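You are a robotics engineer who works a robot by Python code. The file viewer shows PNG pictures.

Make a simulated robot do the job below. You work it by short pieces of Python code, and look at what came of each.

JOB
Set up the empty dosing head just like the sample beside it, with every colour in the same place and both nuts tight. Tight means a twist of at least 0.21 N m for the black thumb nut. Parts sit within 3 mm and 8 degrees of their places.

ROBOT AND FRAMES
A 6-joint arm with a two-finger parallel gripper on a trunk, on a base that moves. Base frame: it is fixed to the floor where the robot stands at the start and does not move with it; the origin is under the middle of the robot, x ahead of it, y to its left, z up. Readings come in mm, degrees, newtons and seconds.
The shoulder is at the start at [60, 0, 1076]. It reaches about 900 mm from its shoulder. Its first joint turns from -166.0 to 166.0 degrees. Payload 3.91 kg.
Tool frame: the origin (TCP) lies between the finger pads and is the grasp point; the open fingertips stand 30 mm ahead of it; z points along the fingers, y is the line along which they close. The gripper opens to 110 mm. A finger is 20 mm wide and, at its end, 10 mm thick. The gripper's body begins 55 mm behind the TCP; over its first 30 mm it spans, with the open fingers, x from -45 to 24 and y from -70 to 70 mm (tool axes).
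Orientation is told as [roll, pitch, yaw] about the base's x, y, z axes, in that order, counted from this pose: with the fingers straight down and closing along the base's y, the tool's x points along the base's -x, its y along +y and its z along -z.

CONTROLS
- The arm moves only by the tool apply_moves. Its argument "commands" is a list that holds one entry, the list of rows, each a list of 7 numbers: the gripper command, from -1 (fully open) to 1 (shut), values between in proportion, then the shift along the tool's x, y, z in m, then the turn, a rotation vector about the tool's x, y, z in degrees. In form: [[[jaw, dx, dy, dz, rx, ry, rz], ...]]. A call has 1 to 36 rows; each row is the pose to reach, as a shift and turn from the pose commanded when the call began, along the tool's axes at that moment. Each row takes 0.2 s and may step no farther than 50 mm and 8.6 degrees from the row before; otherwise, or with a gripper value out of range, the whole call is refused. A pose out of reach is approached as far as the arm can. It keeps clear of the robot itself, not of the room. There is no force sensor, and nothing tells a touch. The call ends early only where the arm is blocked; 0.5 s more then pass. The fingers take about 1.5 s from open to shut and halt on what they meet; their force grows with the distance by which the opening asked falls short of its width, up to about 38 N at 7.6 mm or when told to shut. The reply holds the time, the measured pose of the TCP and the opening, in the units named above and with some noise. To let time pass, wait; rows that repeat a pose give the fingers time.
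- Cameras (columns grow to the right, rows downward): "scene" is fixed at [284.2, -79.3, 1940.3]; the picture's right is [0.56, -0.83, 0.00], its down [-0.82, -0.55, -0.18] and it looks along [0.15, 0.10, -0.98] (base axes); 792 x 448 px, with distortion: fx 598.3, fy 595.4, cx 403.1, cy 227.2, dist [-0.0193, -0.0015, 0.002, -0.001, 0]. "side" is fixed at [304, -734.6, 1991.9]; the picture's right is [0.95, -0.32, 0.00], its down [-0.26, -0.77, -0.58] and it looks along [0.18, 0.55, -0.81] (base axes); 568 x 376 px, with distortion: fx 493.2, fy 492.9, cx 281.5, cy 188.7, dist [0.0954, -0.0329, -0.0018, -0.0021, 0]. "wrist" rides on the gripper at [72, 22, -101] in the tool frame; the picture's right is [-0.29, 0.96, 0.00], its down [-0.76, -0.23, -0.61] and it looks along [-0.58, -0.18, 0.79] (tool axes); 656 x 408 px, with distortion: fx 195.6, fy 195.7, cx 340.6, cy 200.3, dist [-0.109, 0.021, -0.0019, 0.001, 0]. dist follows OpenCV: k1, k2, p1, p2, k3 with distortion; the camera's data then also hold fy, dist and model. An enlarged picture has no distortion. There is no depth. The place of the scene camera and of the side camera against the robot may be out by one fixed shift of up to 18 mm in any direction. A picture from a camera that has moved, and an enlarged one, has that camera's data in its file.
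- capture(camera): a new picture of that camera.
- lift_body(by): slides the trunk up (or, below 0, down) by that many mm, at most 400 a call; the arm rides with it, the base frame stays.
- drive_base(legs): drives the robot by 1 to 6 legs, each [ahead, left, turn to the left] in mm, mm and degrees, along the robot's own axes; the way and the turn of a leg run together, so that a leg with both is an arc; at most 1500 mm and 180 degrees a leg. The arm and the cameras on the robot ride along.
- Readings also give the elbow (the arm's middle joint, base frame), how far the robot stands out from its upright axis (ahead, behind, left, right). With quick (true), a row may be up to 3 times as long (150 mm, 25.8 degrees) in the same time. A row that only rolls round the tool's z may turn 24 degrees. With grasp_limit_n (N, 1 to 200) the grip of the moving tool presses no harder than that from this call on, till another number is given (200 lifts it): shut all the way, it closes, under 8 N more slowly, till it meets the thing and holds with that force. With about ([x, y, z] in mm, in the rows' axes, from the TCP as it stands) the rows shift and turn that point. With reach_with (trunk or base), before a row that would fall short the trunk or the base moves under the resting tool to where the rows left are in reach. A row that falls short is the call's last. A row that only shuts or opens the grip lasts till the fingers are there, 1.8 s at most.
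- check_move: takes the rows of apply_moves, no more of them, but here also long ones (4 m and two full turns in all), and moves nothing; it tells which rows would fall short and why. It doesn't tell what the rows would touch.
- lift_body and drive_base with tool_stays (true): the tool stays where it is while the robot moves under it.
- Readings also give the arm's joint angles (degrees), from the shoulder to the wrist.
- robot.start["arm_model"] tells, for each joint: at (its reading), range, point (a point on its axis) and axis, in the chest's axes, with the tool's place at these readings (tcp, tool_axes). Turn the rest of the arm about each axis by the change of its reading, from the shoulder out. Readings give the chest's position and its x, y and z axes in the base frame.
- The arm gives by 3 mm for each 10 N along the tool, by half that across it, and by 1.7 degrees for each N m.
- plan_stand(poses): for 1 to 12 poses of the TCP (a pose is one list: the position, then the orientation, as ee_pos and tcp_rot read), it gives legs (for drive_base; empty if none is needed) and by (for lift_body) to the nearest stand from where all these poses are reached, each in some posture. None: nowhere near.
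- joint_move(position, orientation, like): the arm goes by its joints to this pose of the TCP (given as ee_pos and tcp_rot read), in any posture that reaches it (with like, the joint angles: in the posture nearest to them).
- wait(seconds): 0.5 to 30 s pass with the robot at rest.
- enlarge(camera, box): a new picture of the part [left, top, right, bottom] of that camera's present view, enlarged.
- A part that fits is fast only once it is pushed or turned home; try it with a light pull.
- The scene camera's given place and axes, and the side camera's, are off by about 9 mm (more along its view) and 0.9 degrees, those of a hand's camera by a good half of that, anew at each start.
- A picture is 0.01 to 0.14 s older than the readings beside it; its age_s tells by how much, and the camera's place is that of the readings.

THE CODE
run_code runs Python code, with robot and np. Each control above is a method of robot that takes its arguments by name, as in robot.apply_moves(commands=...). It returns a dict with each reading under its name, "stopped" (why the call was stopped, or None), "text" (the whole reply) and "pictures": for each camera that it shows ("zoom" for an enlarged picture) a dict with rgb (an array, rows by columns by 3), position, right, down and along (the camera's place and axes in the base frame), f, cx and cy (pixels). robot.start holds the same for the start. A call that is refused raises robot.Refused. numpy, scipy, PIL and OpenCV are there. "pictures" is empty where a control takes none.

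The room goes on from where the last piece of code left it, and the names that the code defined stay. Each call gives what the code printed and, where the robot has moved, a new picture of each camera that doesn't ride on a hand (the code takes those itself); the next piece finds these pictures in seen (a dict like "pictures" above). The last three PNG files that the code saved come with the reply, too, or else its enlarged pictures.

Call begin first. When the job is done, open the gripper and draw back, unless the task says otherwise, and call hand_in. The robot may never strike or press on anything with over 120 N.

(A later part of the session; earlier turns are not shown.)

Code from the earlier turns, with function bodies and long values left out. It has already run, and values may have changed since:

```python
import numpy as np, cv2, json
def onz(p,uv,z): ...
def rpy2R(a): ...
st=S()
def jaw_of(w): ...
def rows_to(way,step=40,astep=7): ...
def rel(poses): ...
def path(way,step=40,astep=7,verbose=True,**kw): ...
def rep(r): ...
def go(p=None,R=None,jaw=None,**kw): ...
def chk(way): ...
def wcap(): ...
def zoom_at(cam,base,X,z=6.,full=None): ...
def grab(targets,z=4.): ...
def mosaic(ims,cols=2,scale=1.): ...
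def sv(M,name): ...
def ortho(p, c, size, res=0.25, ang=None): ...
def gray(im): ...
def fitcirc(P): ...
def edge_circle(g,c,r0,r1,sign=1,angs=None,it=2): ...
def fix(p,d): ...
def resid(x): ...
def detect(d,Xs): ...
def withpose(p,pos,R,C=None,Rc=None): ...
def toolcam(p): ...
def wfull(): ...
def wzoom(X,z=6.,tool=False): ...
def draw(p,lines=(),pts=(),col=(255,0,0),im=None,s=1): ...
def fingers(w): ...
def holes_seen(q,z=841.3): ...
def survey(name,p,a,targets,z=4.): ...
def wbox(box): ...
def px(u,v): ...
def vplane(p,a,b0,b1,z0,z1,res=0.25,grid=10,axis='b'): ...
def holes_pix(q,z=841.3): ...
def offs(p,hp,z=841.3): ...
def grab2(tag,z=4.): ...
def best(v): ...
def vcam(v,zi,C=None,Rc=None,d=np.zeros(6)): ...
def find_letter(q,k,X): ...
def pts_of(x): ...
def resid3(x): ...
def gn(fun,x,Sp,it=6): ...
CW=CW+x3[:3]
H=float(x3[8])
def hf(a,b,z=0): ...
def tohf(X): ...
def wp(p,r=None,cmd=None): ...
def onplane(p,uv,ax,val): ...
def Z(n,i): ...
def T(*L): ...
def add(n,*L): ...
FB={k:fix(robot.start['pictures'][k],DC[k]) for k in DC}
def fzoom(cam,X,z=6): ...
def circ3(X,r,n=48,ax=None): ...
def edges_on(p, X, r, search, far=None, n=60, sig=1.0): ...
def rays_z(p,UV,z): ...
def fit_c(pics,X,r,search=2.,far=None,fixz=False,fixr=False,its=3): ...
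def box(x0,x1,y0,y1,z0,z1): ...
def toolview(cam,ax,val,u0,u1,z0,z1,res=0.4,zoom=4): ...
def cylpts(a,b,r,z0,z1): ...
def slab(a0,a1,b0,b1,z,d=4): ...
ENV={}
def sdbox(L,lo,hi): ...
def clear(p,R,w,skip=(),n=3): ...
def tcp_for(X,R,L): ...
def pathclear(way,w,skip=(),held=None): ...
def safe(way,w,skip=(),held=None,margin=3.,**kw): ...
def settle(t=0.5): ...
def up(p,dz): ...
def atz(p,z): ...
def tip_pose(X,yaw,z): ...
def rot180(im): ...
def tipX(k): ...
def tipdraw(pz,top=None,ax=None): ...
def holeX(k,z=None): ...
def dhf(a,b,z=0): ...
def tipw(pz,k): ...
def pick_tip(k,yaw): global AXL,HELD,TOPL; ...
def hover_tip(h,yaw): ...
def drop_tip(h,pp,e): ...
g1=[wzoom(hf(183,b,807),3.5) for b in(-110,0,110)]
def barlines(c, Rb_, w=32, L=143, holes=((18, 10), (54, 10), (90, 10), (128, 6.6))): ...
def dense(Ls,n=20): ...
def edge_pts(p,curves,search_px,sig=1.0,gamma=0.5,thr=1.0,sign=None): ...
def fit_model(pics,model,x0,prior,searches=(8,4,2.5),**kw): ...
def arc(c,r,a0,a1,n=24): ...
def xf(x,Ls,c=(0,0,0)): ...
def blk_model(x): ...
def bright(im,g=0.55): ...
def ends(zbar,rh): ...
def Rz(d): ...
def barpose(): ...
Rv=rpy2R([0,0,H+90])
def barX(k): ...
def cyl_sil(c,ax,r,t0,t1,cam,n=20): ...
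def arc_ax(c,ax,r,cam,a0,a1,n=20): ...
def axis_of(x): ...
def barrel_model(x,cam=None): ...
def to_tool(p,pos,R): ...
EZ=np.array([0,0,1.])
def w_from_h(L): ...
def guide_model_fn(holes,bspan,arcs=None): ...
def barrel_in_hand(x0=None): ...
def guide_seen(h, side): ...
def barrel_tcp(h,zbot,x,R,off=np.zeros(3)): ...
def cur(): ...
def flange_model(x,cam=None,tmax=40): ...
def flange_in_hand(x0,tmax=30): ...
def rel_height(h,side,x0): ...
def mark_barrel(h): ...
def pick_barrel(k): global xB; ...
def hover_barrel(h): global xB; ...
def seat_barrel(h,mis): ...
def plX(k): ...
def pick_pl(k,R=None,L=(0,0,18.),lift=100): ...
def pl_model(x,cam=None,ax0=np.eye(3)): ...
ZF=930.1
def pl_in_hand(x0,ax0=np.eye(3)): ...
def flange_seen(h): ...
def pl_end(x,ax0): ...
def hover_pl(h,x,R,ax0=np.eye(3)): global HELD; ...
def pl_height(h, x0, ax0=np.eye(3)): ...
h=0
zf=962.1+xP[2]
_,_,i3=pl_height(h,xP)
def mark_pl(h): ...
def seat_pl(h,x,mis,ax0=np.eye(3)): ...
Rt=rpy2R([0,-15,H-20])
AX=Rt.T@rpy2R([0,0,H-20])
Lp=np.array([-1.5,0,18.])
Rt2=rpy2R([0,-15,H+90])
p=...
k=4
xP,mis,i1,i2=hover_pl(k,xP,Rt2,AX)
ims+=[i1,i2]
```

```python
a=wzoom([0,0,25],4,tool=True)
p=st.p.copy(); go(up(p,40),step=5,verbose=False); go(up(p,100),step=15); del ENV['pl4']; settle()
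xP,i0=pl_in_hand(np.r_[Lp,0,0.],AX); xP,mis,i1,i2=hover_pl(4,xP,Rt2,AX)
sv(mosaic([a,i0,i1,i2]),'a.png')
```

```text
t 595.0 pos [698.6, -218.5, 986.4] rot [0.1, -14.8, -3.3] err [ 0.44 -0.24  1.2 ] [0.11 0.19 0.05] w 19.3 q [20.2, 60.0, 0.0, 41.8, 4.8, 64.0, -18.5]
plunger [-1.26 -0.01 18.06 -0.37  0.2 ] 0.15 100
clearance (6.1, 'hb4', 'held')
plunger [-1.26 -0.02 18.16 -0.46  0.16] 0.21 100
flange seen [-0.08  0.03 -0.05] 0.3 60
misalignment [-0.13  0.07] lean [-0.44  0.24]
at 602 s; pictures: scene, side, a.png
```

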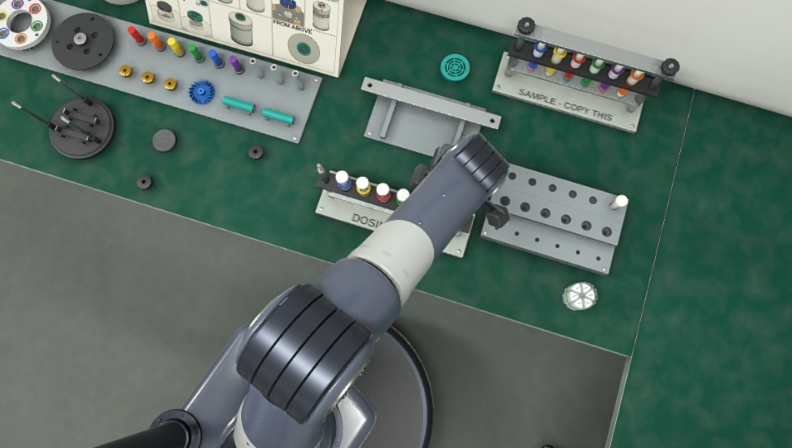

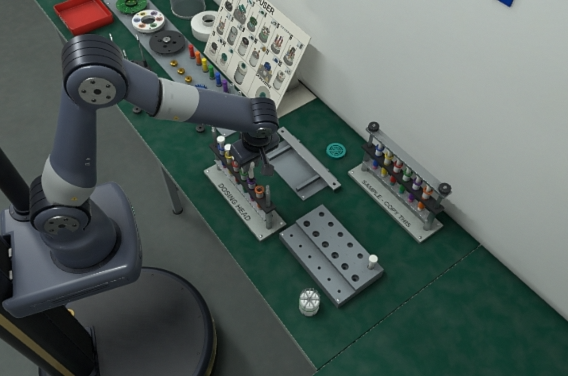

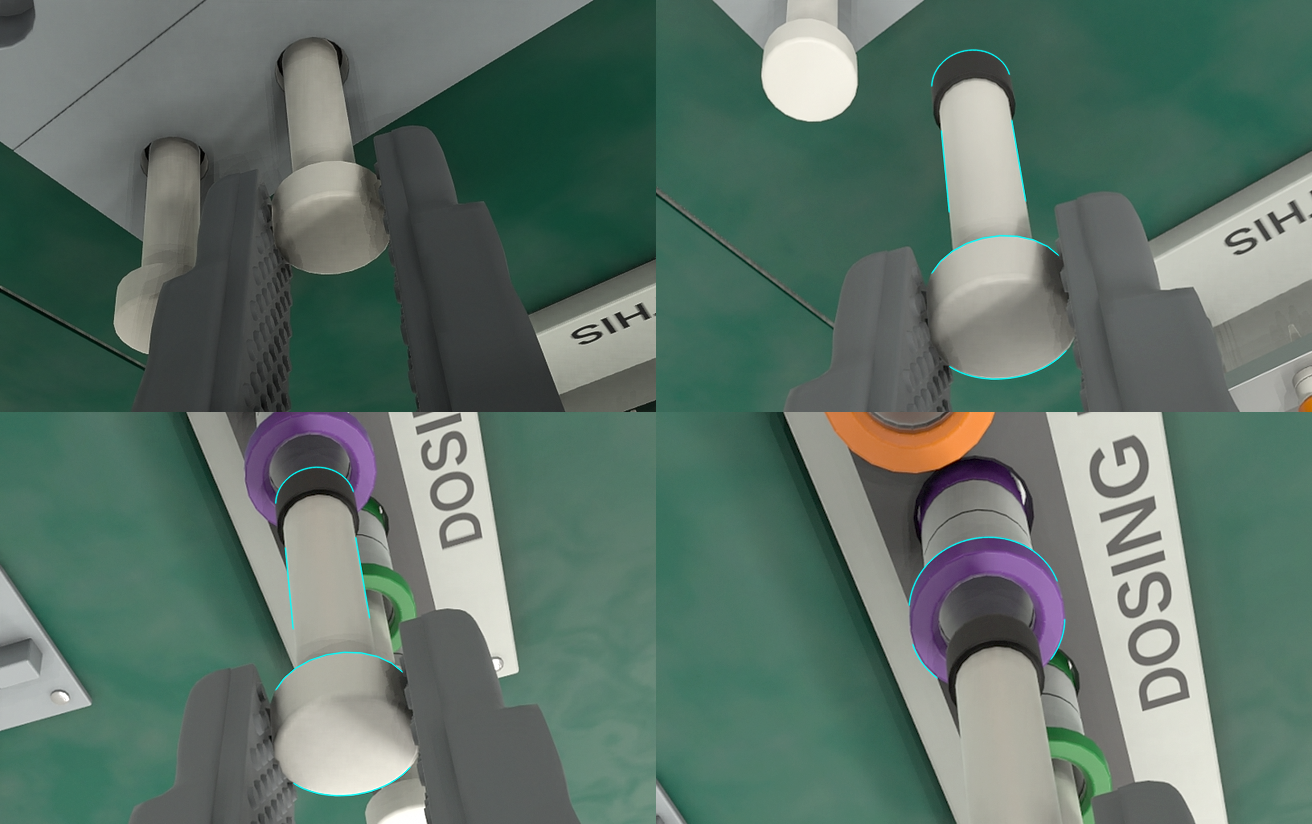

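```python
def pick_pl(k,R=None,L=(0,0,18.),lift=100):
    R=Rv if R is None else R
    X=plX(k); p=tcp_for(X,R,L); zt=1045
    safe([(up(st.p,20),st.R,jaw_of(31),6),(atz(st.p,zt),st.R),(hf(80,-200,zt),R),(up(p,80),R),(up(p,18),R)],31,margin=2.5,verbose=False)
    settle(); pz=wzoom(X,5); o=fit_c([pz],X,10.5,1.5,1,fixz=True,fixr=True); e=o[0]-X; print('plunger seen off by',tohf(o[0])-tohf(X),np.round(o[2:],2))
    if np.linalg.norm(e)>1.8: sv(pz,'a.png'); raise RuntimeError('look')
    p=p+0.7*e
    go(p,step=4,verbose=False); go(jaw=1,grasp_limit_n=15,verbose=False); r=settle(); print('width',r['gripper_width']); assert 18.5<r['gripper_width']<21.5
    go(up(p,40),step=5,verbose=False); go(up(p,lift),step=15,verbose=False); del ENV['pl%d'%k]; settle()
a=seat_pl(4,xP,mis,AX)
pick_pl(5,Rt,Lp); xP,i0=pl_in_hand(np.r_[Lp,0,0.],AX); xP,mis,i1,i2=hover_pl(5,xP,Rt2,AX)
print(clear(atz(st.p,978),st.R,31))
sv(mosaic([a,i0,i1,i2]),'a.png')
```

```text
Traceback (most recent call last):
  File "code62", line 5, in seat_pl
    go(up(p,-4),step=2,verbose=False); go(up(p,-14),step=1.5,verbose=False); settle(); xh,d,i1=pl_height(h,x,ax0)
                                                                                               ~~~~~~~~~^^^^^^^^^
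  File "code60", line 10, in pl_height
    xf_,sd2,e2,n2=fit_model([b],mf,q,[.1,1,3],searches=(12,5,2))
                  ~~~~~~~~~^^^^^^^^^^^^^^^^^^^^^^^^^^^^^^^^^^^^^
  File "code41", line 29, in fit_model
    r=f(x);J=np.stack([(f(x+1e-3*np.eye(len(x))[i])-r)/1e-3 for i in range(len(x))],1)
  File "code41", line 27, in f
    return np.concatenate(o)
           ~~~~~~~~~~~~~~^^^
ValueError: need at least one array to concatenate
at 605 s; pictures: scene, side, 1042_zoom.png
```

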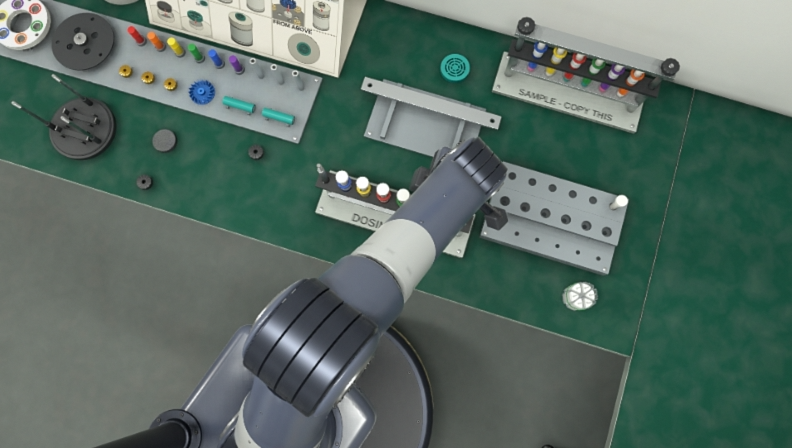

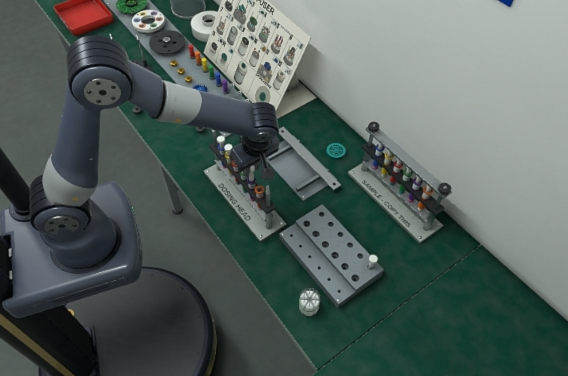

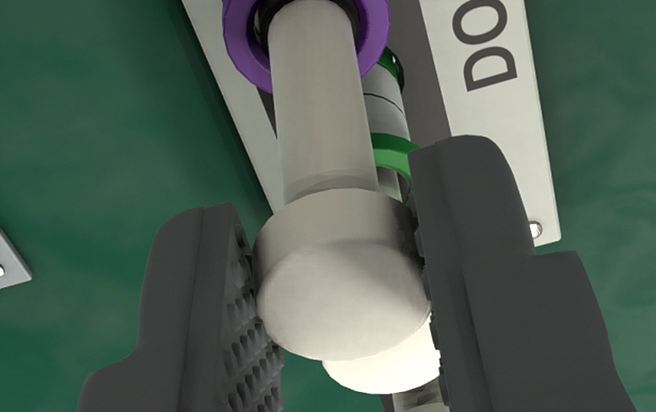

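```python
def pl_height(h,x0,ax0=np.eye(3)):
    b=toolcam(wzoom(x0[:3]+ax0@[0,0,24],4.5,tool=True)); tp,tR=cur(); ax=tR.T@-EZ
    mh=lambda x:[arc_ax(x,ax,10.3,CW,120,240),arc_ax(x+8*ax,ax,10.3,CW,-50,50,10)]
    xh,sd,e,n=fit_model([b],mh,x0[:3],[.15,1,3],searches=(10,5,2))
    f0=tR.T@(hf(0,90-36*h,ZF)-tp)
    mf=lambda x:[arc_ax(x+4*ax,ax,12,CW,-55,55,40)]
    q=xh+ax*((f0-xh)@ax)
    xf_,sd2,e2,n2=fit_model([b],mf,q,[.1,1,3],searches=(10,5,2))
    print('head in tool',xh-x0[:3],'above flange',round((xf_-xh)@ax,2),'head z',round((tp+tR@xh)[2],2))
    return xh,(xf_-xh)@ax,draw(b,mh(xh)+mf(xf_),col=(0,255,255))
h=4; x=xP; p=st.p.copy(); zf=962.1-(st.R@x[:3])[2]
xh,d,i1=pl_height(h,x,AX); assert np.linalg.norm(xh-x[:3])<1.2 and d<57.5
go(atz(p,zf+3),step=2.5,verbose=False); go(atz(p,zf-1),step=1); settle(); xh,d,i2=pl_height(h,x,AX); assert d<35
go(jaw=jaw_of(31),verbose=False); settle(); _,_,a=pl_height(h,x,AX); mark_pl(h)
pick_pl(5,Rt,Lp); xP,i0=pl_in_hand(np.r_[Lp,0,0.],AX); xP,mis,i1,i2=hover_pl(5,xP,Rt2,AX)
print(clear(atz(st.p,978),st.R,31))
sv(mosaic([a,i0,i1,i2]),'a.png')
```

```text
head in tool [-0.03 -0.08  0.27] above flange 52.73 head z 983.44
t 607.8 pos [492.7, 26.2, 980.2] rot [0.2, -14.9, 106.6] err [-0.44  0.44  1.89] [-0.15  0.16 -0.02] w 19.3 q [3.2, 35.2, 0.0, 88.7, 15.9, 62.1, -117.9]
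head in tool [-0.03  0.03  0.08] above flange 31.45 head z 961.68
head in tool [-0.04  0.27 -0.6 ] above flange 30.88 head z 961.92
clearance (4.8, 'hp4', 'ftip')
plunger seen off by [ 0.49  0.42 -0.  ] [ 0.03 33.  ]
width 19.7
plunger [-2.28  0.09 17.95 -0.18 -0.44] 0.15 100
clearance (6.1, 'hb5', 'held')
plunger [-2.32  0.07 18.09 -0.17 -0.42] 0.14 100
flange seen [-0.19 -0.59 -0.07] 0.41 56
misalignment [-0.85  0.79] lean [0.05 0.3 ]
[(17.2, 'hb5', 'ftip'), (17.3, 'postR', 'fing'), (19.6, 'hp4', 'ftip')]
at 629 s; pictures: scene, side, a.png
```

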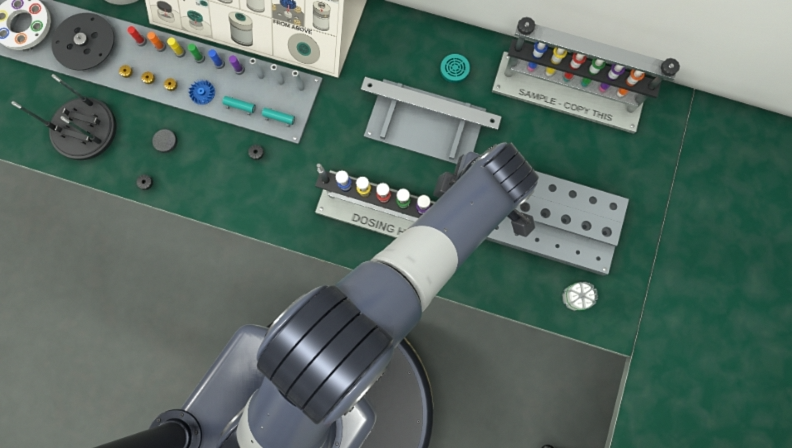

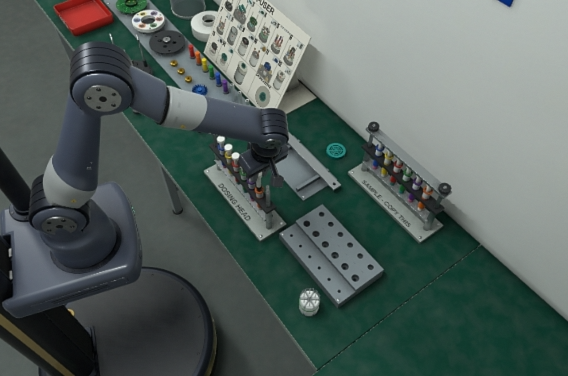

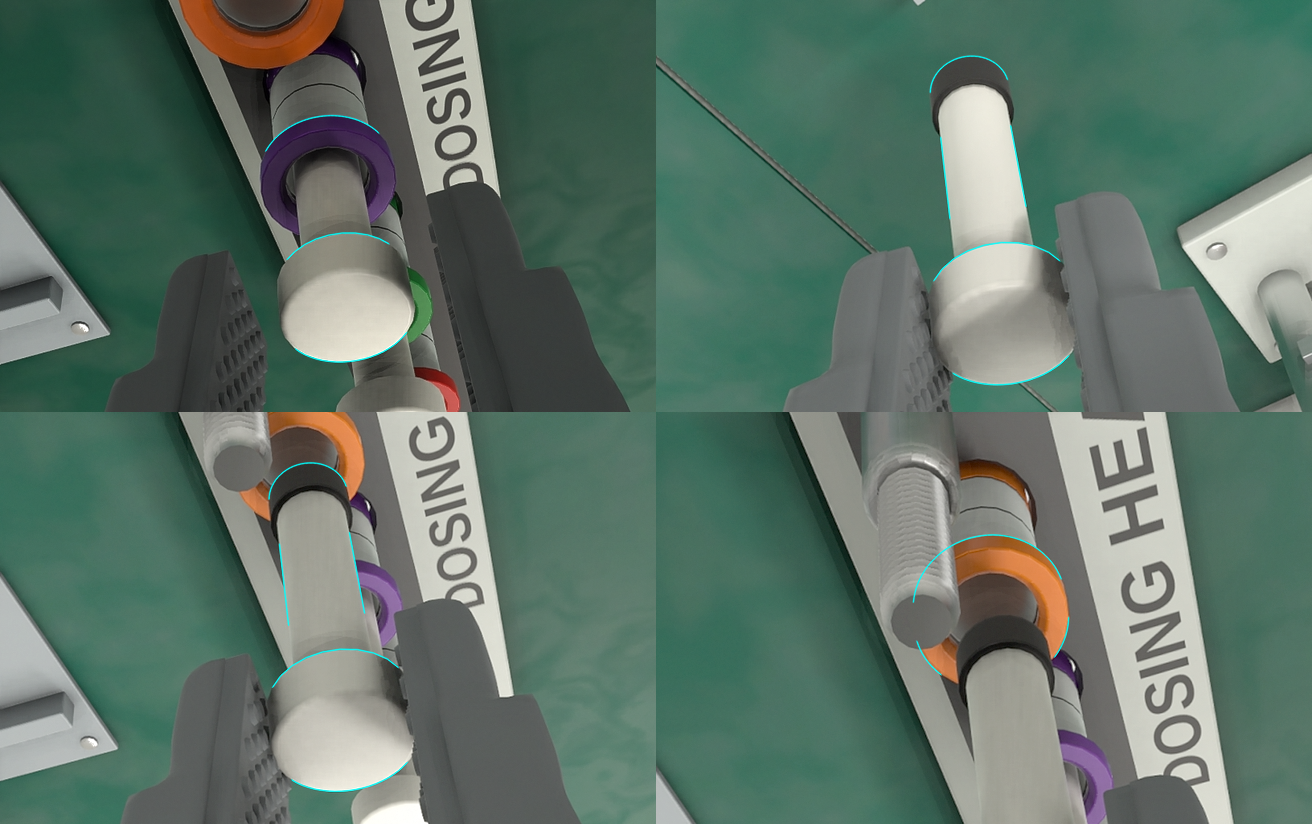

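```python
a=seat_pl(5,xP,mis*0.85,AX)
safe([(up(st.p,20),st.R,jaw_of(31),6),(atz(st.p,1060),st.R),(hf(-110,0,1060),rpy2R([0,-20,H]),-1)],31,margin=2.5)
Rf=rpy2R([0,-35,H]); pf=hf(-130,0,1030); print(chk([(pf,Rf)]))
sv(mosaic([a,fzoom('side',hf(0,0,890),3.5)]),'a.png')
```

```text
head in tool [-0.03 -0.15  0.25] above flange 53.89 head z 982.81
t 635.4 pos [502.8, -9.7, 978.7] rot [0.4, -15.1, 106.6] err [-1.09  0.33  0.73] [-0.01  0.4   0.03] w 19.7 q [7.6, 37.2, 0.0, 85.6, 15.1, 64.6, -121.6]
head in tool [-0.02 -0.05  0.08] above flange 32.5 head z 961.3
head in tool [-0.03 -0.22 -0.71] above flange 31.82 head z 961.64
clearance (4.8, 'hp5', 'ftip')
t 641.8 pos [369.4, 52.1, 1058.4] rot [0.3, -19.9, 16.8] err [-0.74  0.18 -1.6 ] [0.24 0.18 0.23] w 110.3 q [-7.2, -1.1, 0.0, 119.5, 5.1, 42.0, -12.8]
every row is in reach
at 642 s; pictures: scene, side, a.png
```

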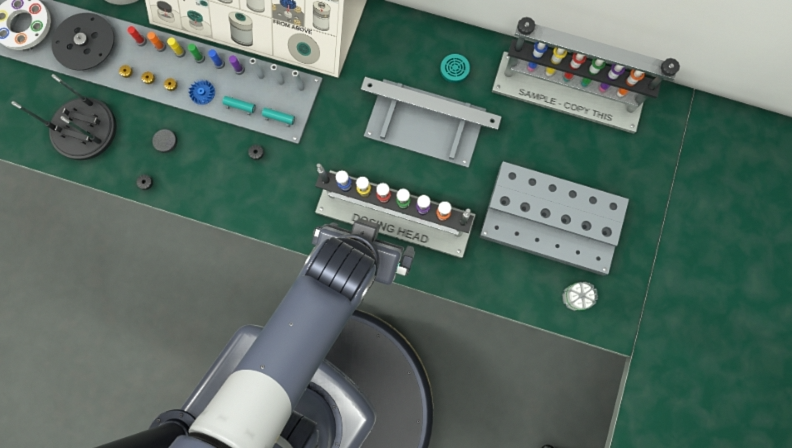

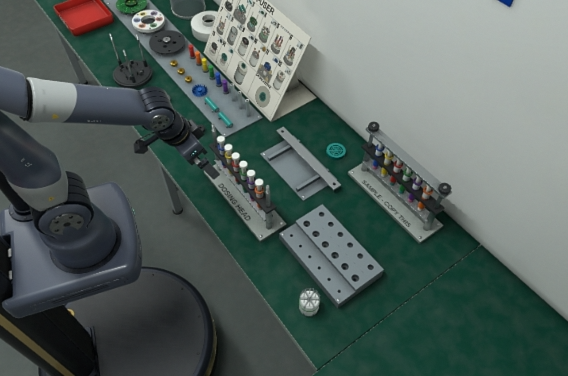

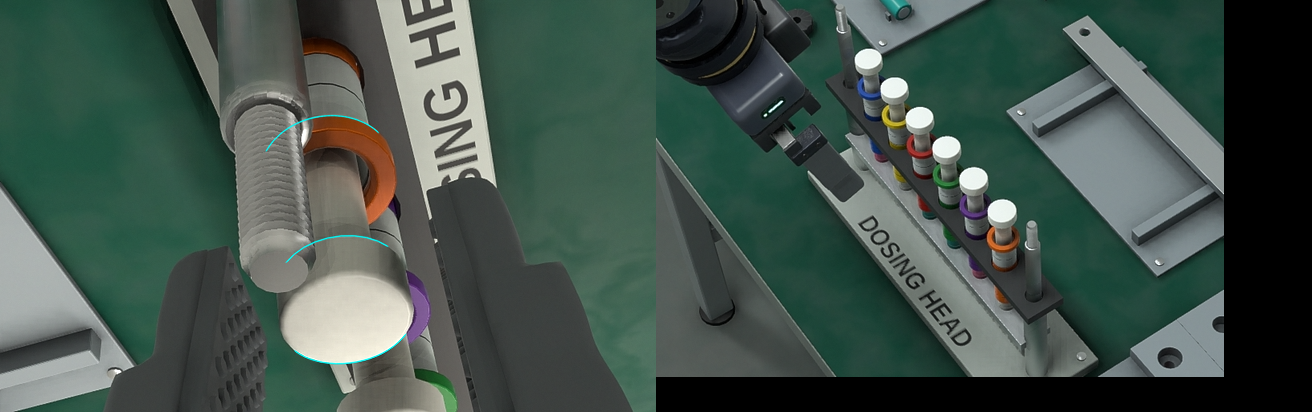

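```python
go(hf(-120,-10,1030),rpy2R([0,-32,H])); settle()
pz=wzoom(hf(0,0,900),1.9)
sv(vplane(pz,0,160,-160,780,1020),'a.png')
sv(mosaic([ortho(g1[0],hf(234,-90,806.3),(120,50),0.15)[0],ortho(Z('b2',0),hf(234,90,806.3),(120,50),0.15)[0]],1),'b.png')
```

```text
t 642.7 pos [363.6, 40.0, 1028.0] rot [-0.2, -32.0, 17.0] err [ 0.17  0.53 -2.  ] [-0.16 -0.05  0.22] w 110.3 q [-2.1, -2.0, 0.0, 131.1, 21.9, 21.1, -33.3]
at 643 s; pictures: scene, side, a.png, b.png
```

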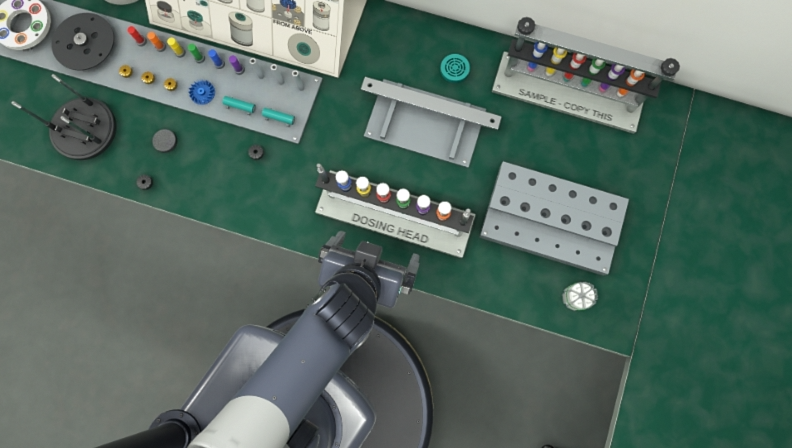

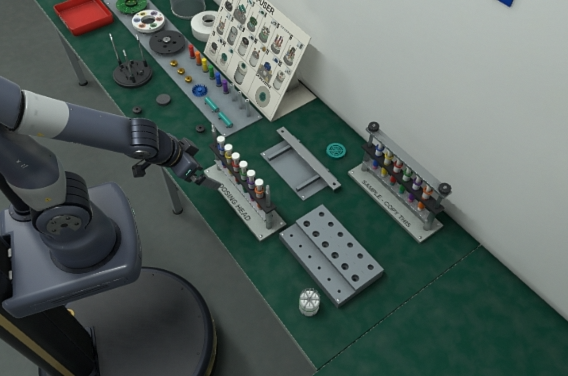

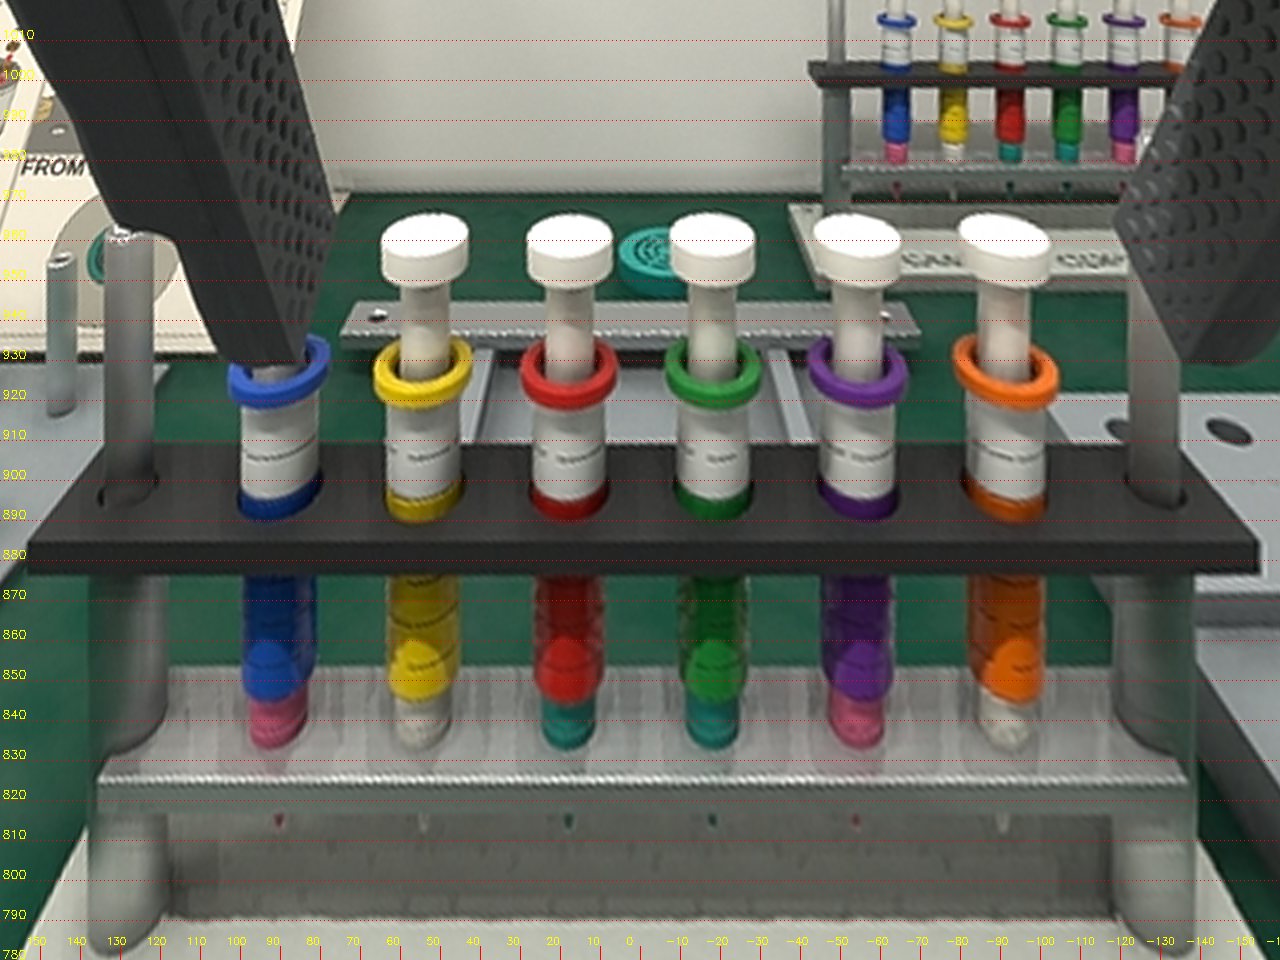

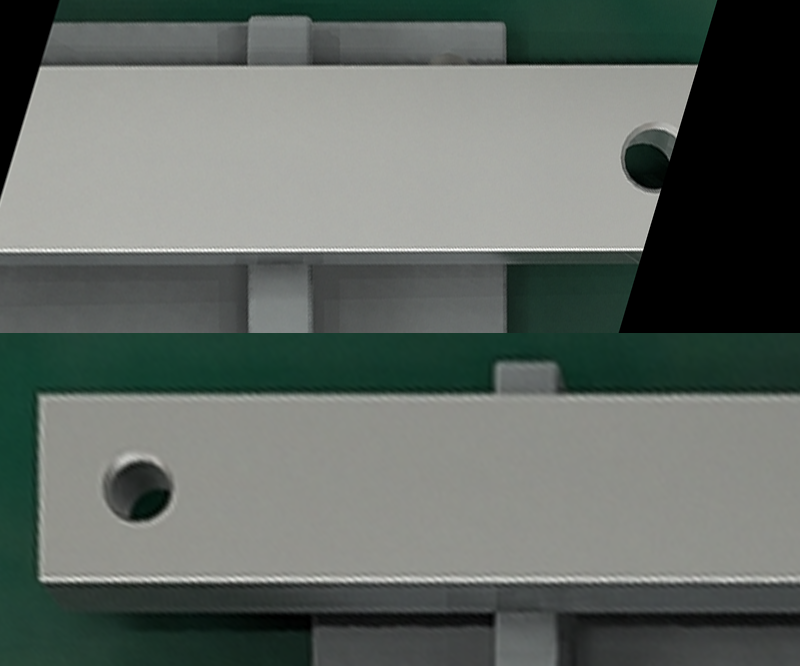

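```python
print('card corner',tohf(onz(Z('b1',0),(546,212),783)),tohf(onz(Z('b1',0),(526,362),783)),tohf(onz(FB['scene'],(338,77),783)),tohf(onz(FB['side'],(268,121),783)),tohf(onz(FB['side'],(318,98),783)))
pg=hf(235.1,0.6,825.3)
safe([(hf(-60,0,1060),rpy2R([0,0,H]),jaw_of(40)),(hf(100,0,1060),Rv),(atz(pg,1000),Rv),(atz(pg,900),Rv)],40)
settle()
def sil_model_w(x):
    Ls=[np.linspace([s*14,-135,0],[s*14,135,0],80) for s in(1,-1)]+[arc([0,128*s,0],5.2,0,350,36) for s in(1,-1)]+[np.linspace([-12,143*s,0],[12,143*s,0],12) for s in (1,-1)]
    return [w_from_h(L+[235.1,0.6,806.3]) for L in xf(np.r_[x[:3],0,0,x[3]],Ls)]
pics=[wzoom(hf(235,b,806),5) for b in(-128,-50,30,128)]
x,sd,e,n=fit_model(pics,sil_model_w,[0,0,0,0],[2,2,1,.5],searches=(8,4,2)); print(x,sd,e,n)
sv(mosaic([draw(p,sil_model_w(x),col=(255,0,0)) for p in pics]),'a.png')
```

```text
card corner [242.22 201.22 783.  ] [341.76 200.98 783.  ] [240.96 201.38 783.  ] [235.49 210.49 783.  ] [434.4  196.43 783.  ]
clearance (63.6, 'sil', 'ftip')
t 649.3 pos [699.0, 152.0, 899.0] rot [0.0, 0.0, 106.9] err [-1.56  0.5  -1.  ] [0.   0.   0.23] w 40.6 q [-13.3, 72.0, 0.0, 32.2, 0.1, 75.8, -93.6]
[ 0.81  0.16 -0.56  0.03] [0.04 0.35 0.3  0.02] 0.12454474580178126 228
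at 650 s; pictures: scene, side, a.png
```

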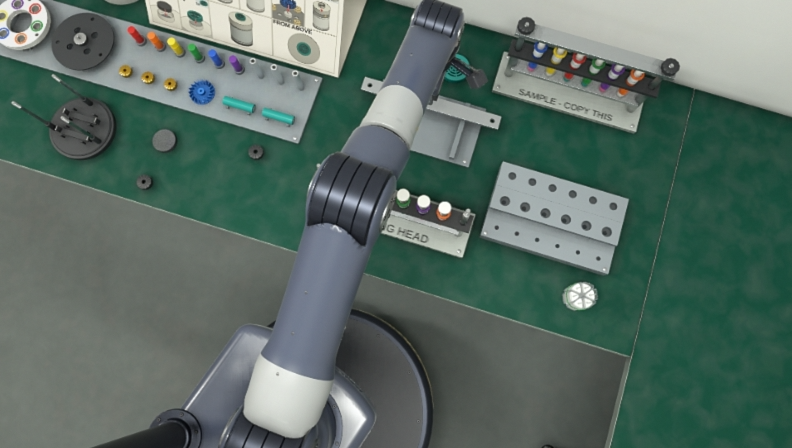

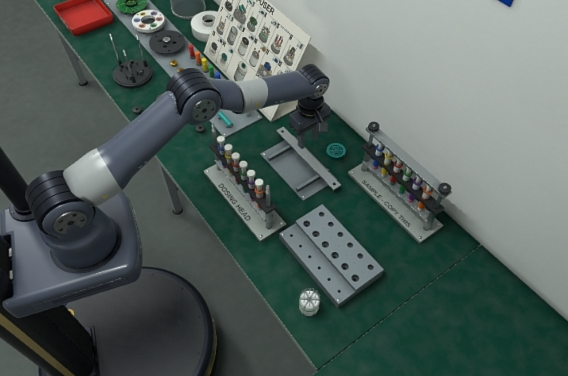

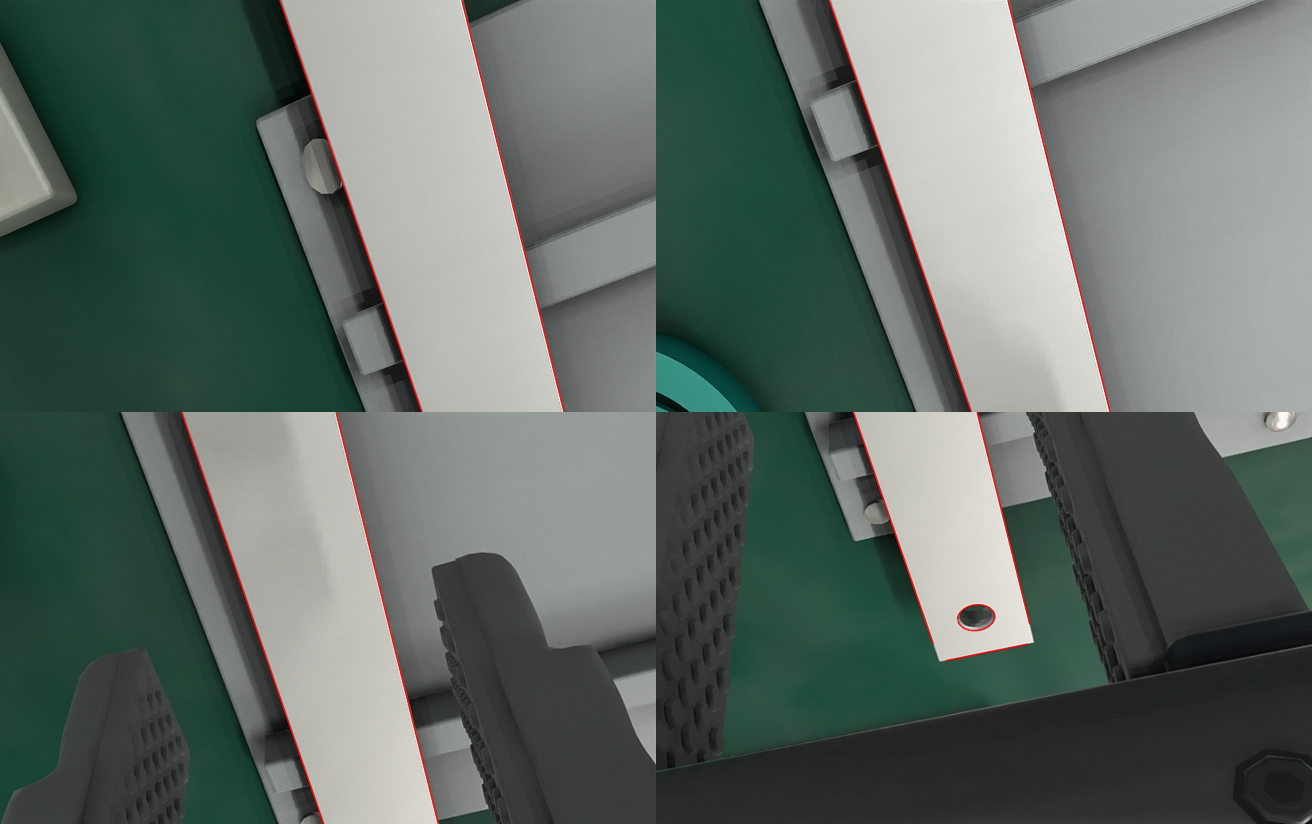

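```python
pg=hf(235.4,0.7,825.3)
go(up(pg,20),step=15); go(pg,step=4); go(jaw=1,grasp_limit_n=200); r=settle(); rep(r)
go(up(pg,20),step=3); del ENV['sil']; settle()
def sil_model(x):
    return xf(x,[np.linspace([15,s*14,0],[100,s*14,0],50) for s in(1,-1)]+[np.linspace([-55,-14,0],[-35,-14,0],10)])
def silpose(x0):
    hp_=[toolcam(wzoom([x,0,19],5,tool=True)) for x in(70,30,-30)]
    x,sd,e,n=fit_model(hp_,sil_model,x0,[.01,3,3,.3,3,2],searches=(12,6,3,2)); print('bar in hand',x,sd,round(e,2),n); return x,hp_
xs,hp_=silpose([0,0,19.3,0,0,0])
path([(atz(hf(200,0.7),960),Rv,None,20),(hf(120,0.7,1040),Rv,None,20),(hf(0,0.3,1040),Rv,None,20),(hf(0,0.3,1017.5),Rv,None,6)]); r=settle()
xs,hp_=silpose(xs)
sv(mosaic([draw(p,sil_model(xs),col=(255,0,0)) for p in hp_]),'a.png')
sv(mosaic([fzoom('scene',hf(0,128,990),10),fzoom('scene',hf(0,-128,990),10),fzoom('side',hf(0,-128,990),8)],2),'b.png')
```

```text
t 651.0 pos [700.3, 150.7, 842.8] rot [0.1, -0.1, 106.9] err [-0.52 -0.98 -2.5 ] [0.07 0.12 0.23] w 40.6 q [-13.3, 77.1, 0.0, 31.5, 0.1, 71.4, -93.6]
t 652.3 pos [699.5, 151.7, 825.5] rot [0.1, -0.1, 106.9] err [-1.32  0.02  0.2 ] [0.07 0.12 0.23] w 40.6 q [-13.2, 79.0, 0.0, 31.1, 0.1, 69.9, -93.7]
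t 653.1 pos [699.5, 151.8, 825.7] rot [0.1, 0.0, 106.9] err [-1.32  0.12  0.4 ] [-0.03  0.1   0.23] w 27.3 q [-13.3, 79.0, 0.0, 31.0, 0.0, 70.0, -93.6]
t 653.6 pos [699.5, 151.8, 825.7] rot [0.1, 0.0, 106.9] err [-1.32  0.12  0.4 ] [-0.03  0.1   0.23] w 27.3 q [-13.3, 79.0, 0.0, 31.0, 0.0, 70.0, -93.6]
t 655.3 pos [700.1, 152.3, 846.3] rot [0.1, 0.0, 106.9] err [-0.72  0.62  1.  ] [-0.03  0.1   0.23] w 27.3 q [-13.4, 77.0, 0.0, 31.5, 0.0, 71.5, -93.6]
bar in hand [ 0.   -0.15 19.7  -0.    0.07  0.22] [0.01 0.08 0.34 0.3  0.34 0.08] 0.05 99
t 661.0 pos [475.3, 83.7, 1018.0] rot [0.1, 0.0, 106.9] err [-0.13 -0.07  0.5 ] [-0.03  0.1   0.23] w 27.3 q [-11.3, 27.7, 0.0, 91.2, 0.0, 61.2, -95.6]
bar in hand [ 0.   -0.14 19.63 -0.    0.01  0.2 ] [0.01 0.08 0.34 0.3  0.34 0.08] 0.04 99
at 662 s; pictures: scene, side, a.png, b.png
```

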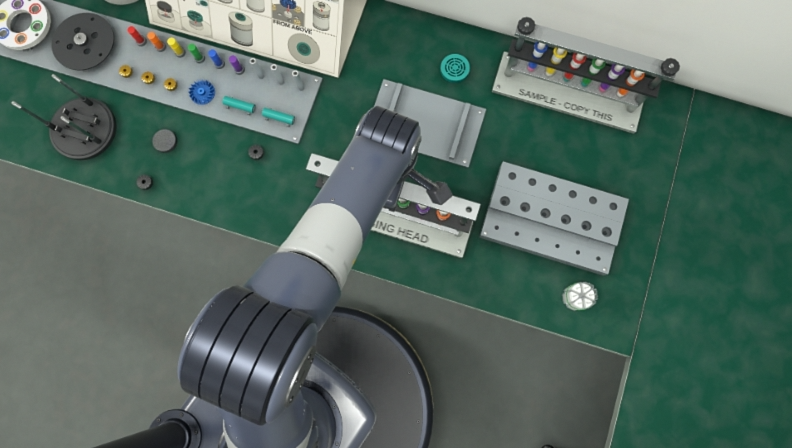

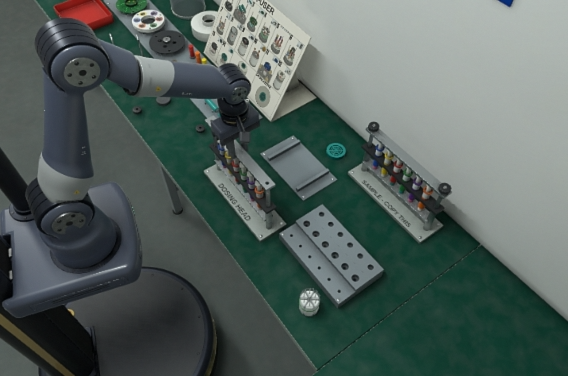

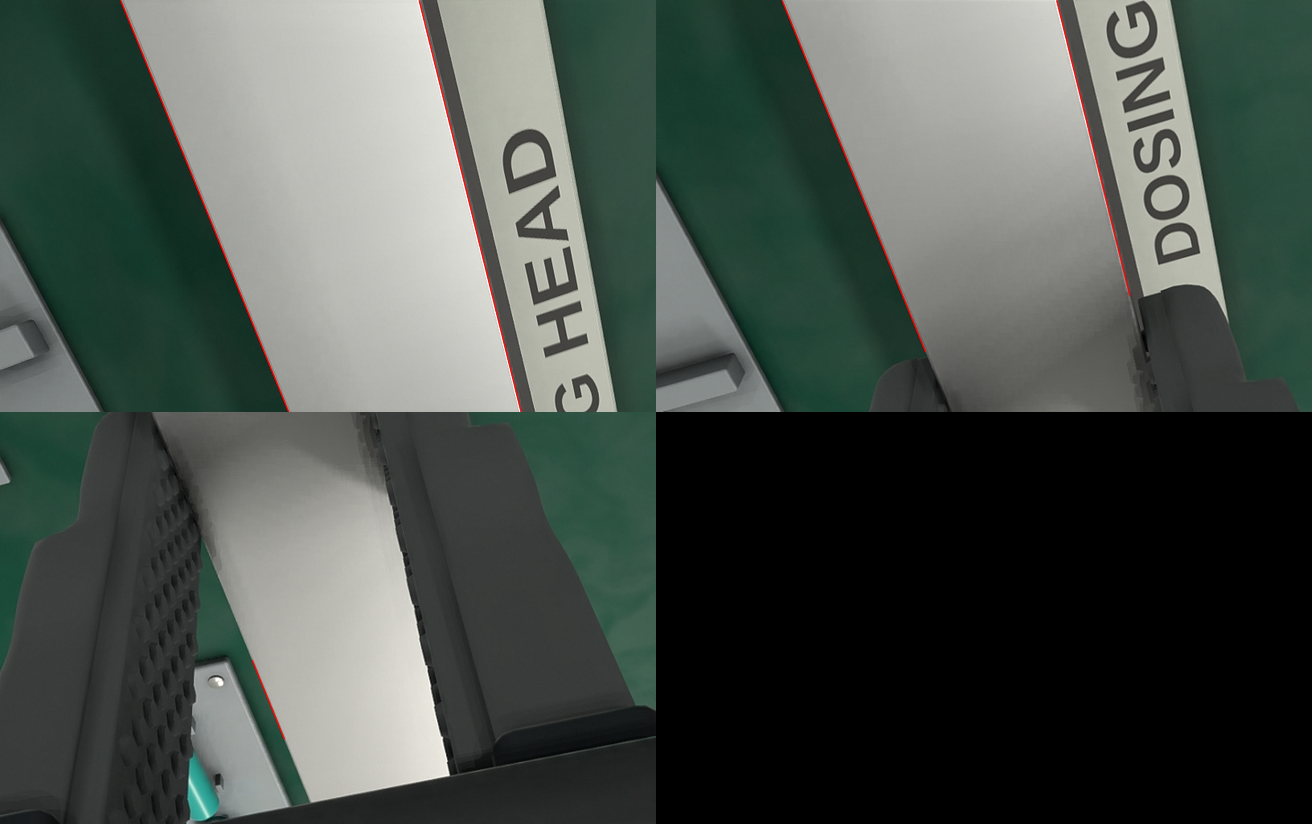

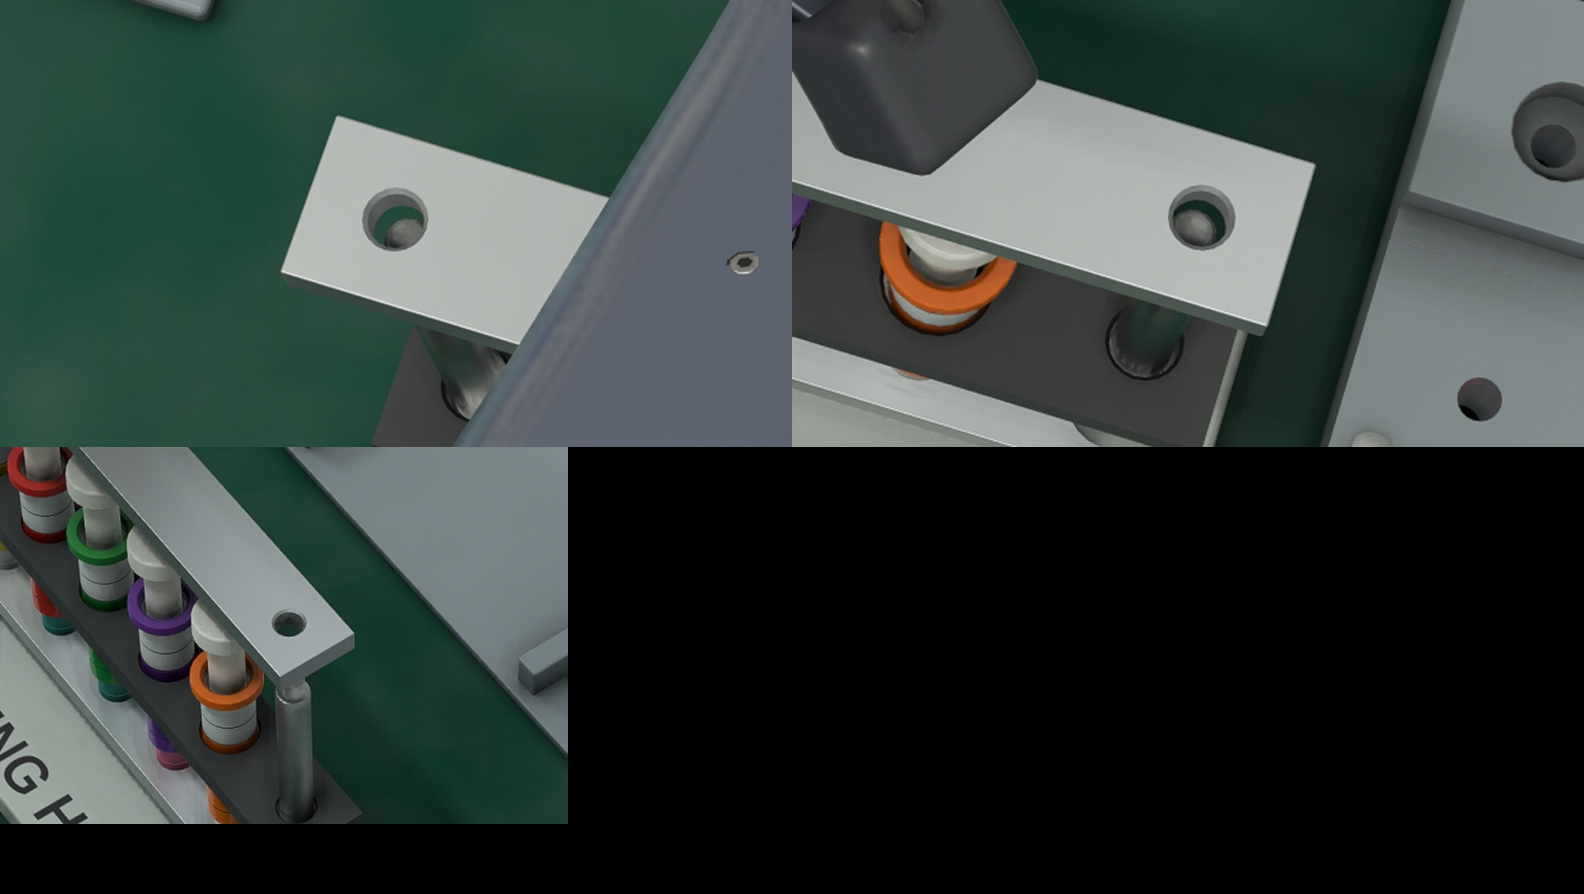

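```python
STUD={128:np.array([0.72,128.68]),-128:np.array([0.88,-128.15])}
def ends2():
    out=[];ims=[]; zb=st.p[2]-19.6-0.4
    for b in(128,-128):
        pz=fzoom('scene',hf(0,b,zb),10)
        h=fit_c([pz],hf(*STUD[b],zb),5.3,1.5,fixz=True,fixr=True); h=fit_c([pz],h[0],5.3,0.45,fixz=True,its=1)
        out.append(tohf(h[0])[:2]-STUD[b]); print(b,'hole-stud',out[-1],np.round(h[1:],2))
        ims+=[draw(pz,[circ3(h[0],h[1]),circ3(hf(*STUD[b],986),3.05)],col=(255,0,0))[110:340,270:520]]
    o=np.array(out); yaw=np.degrees((o[1,0]-o[0,0])/256); print('mean',o.mean(0),'yaw',round(yaw,2))
    return o.mean(0),yaw,mosaic(ims,2,2)
m,yaw,im=ends2(); sv(im,'a.png')
```

```text
128 hole-stud [-0.27  0.04] [ 5.36  0.02 60.  ]
-128 hole-stud [-0.26 -0.29] [ 5.36  0.02 60.  ]
mean [-0.26 -0.12] yaw 0.0
at 662 s; pictures: a.png
```

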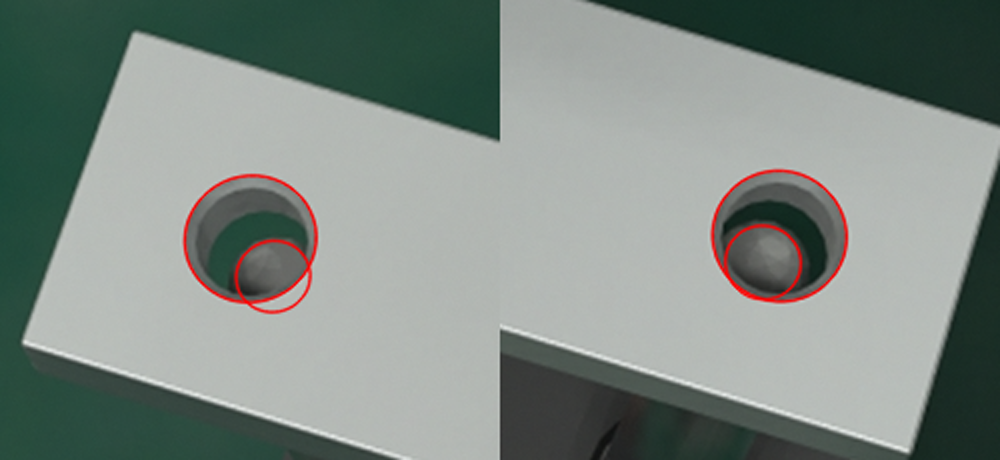

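```python
p=st.p+dhf(0.2,0.1)
go(atz(p,1010),step=1.2); settle(); x,_=silpose(xs); m,yaw,im=ends2()
assert abs(x[4])<0.8 and abs(x[2]-xs[2])<0.8
go(atz(p,1002),step=1.5); settle(); x,_=silpose(xs); m,yaw,im2=ends2()
sv(mosaic([im,im2],1),'a.png')
```

```text
t 663.2 pos [475.7, 84.9, 1010.8] rot [0.1, 0.0, 106.9] err [0.11 0.98 0.8 ] [-0.03  0.1   0.23] w 27.3 q [-11.4, 28.4, 0.0, 91.6, 0.1, 60.1, -95.5]
bar in hand [ 0.   -0.14 19.63 -0.    0.01  0.2 ] [0.01 0.08 0.34 0.3  0.34 0.08] 0.04 99
128 hole-stud [0.05 1.  ] [ 5.36  0.02 60.  ]
-128 hole-stud [0.05 0.7 ] [ 5.36  0.02 60.  ]
mean [0.05 0.85] yaw 0.0
t 665.0 pos [475.2, 84.8, 1002.6] rot [0.1, 0.0, 106.9] err [-0.39  0.88  0.6 ] [-0.03  0.1   0.23] w 27.3 q [-11.4, 29.1, 0.0, 92.0, 0.1, 58.9, -95.5]
bar in hand [ 0.   -0.15 19.65 -0.    0.04  0.21] [0.01 0.08 0.34 0.3  0.34 0.08] 0.04 99
128 hole-stud [0.2  0.83] [ 5.35  0.01 60.  ]
-128 hole-stud [0.24 0.43] [ 5.35  0.02 60.  ]
mean [0.22 0.63] yaw 0.01
at 666 s; pictures: scene, side, a.png
```

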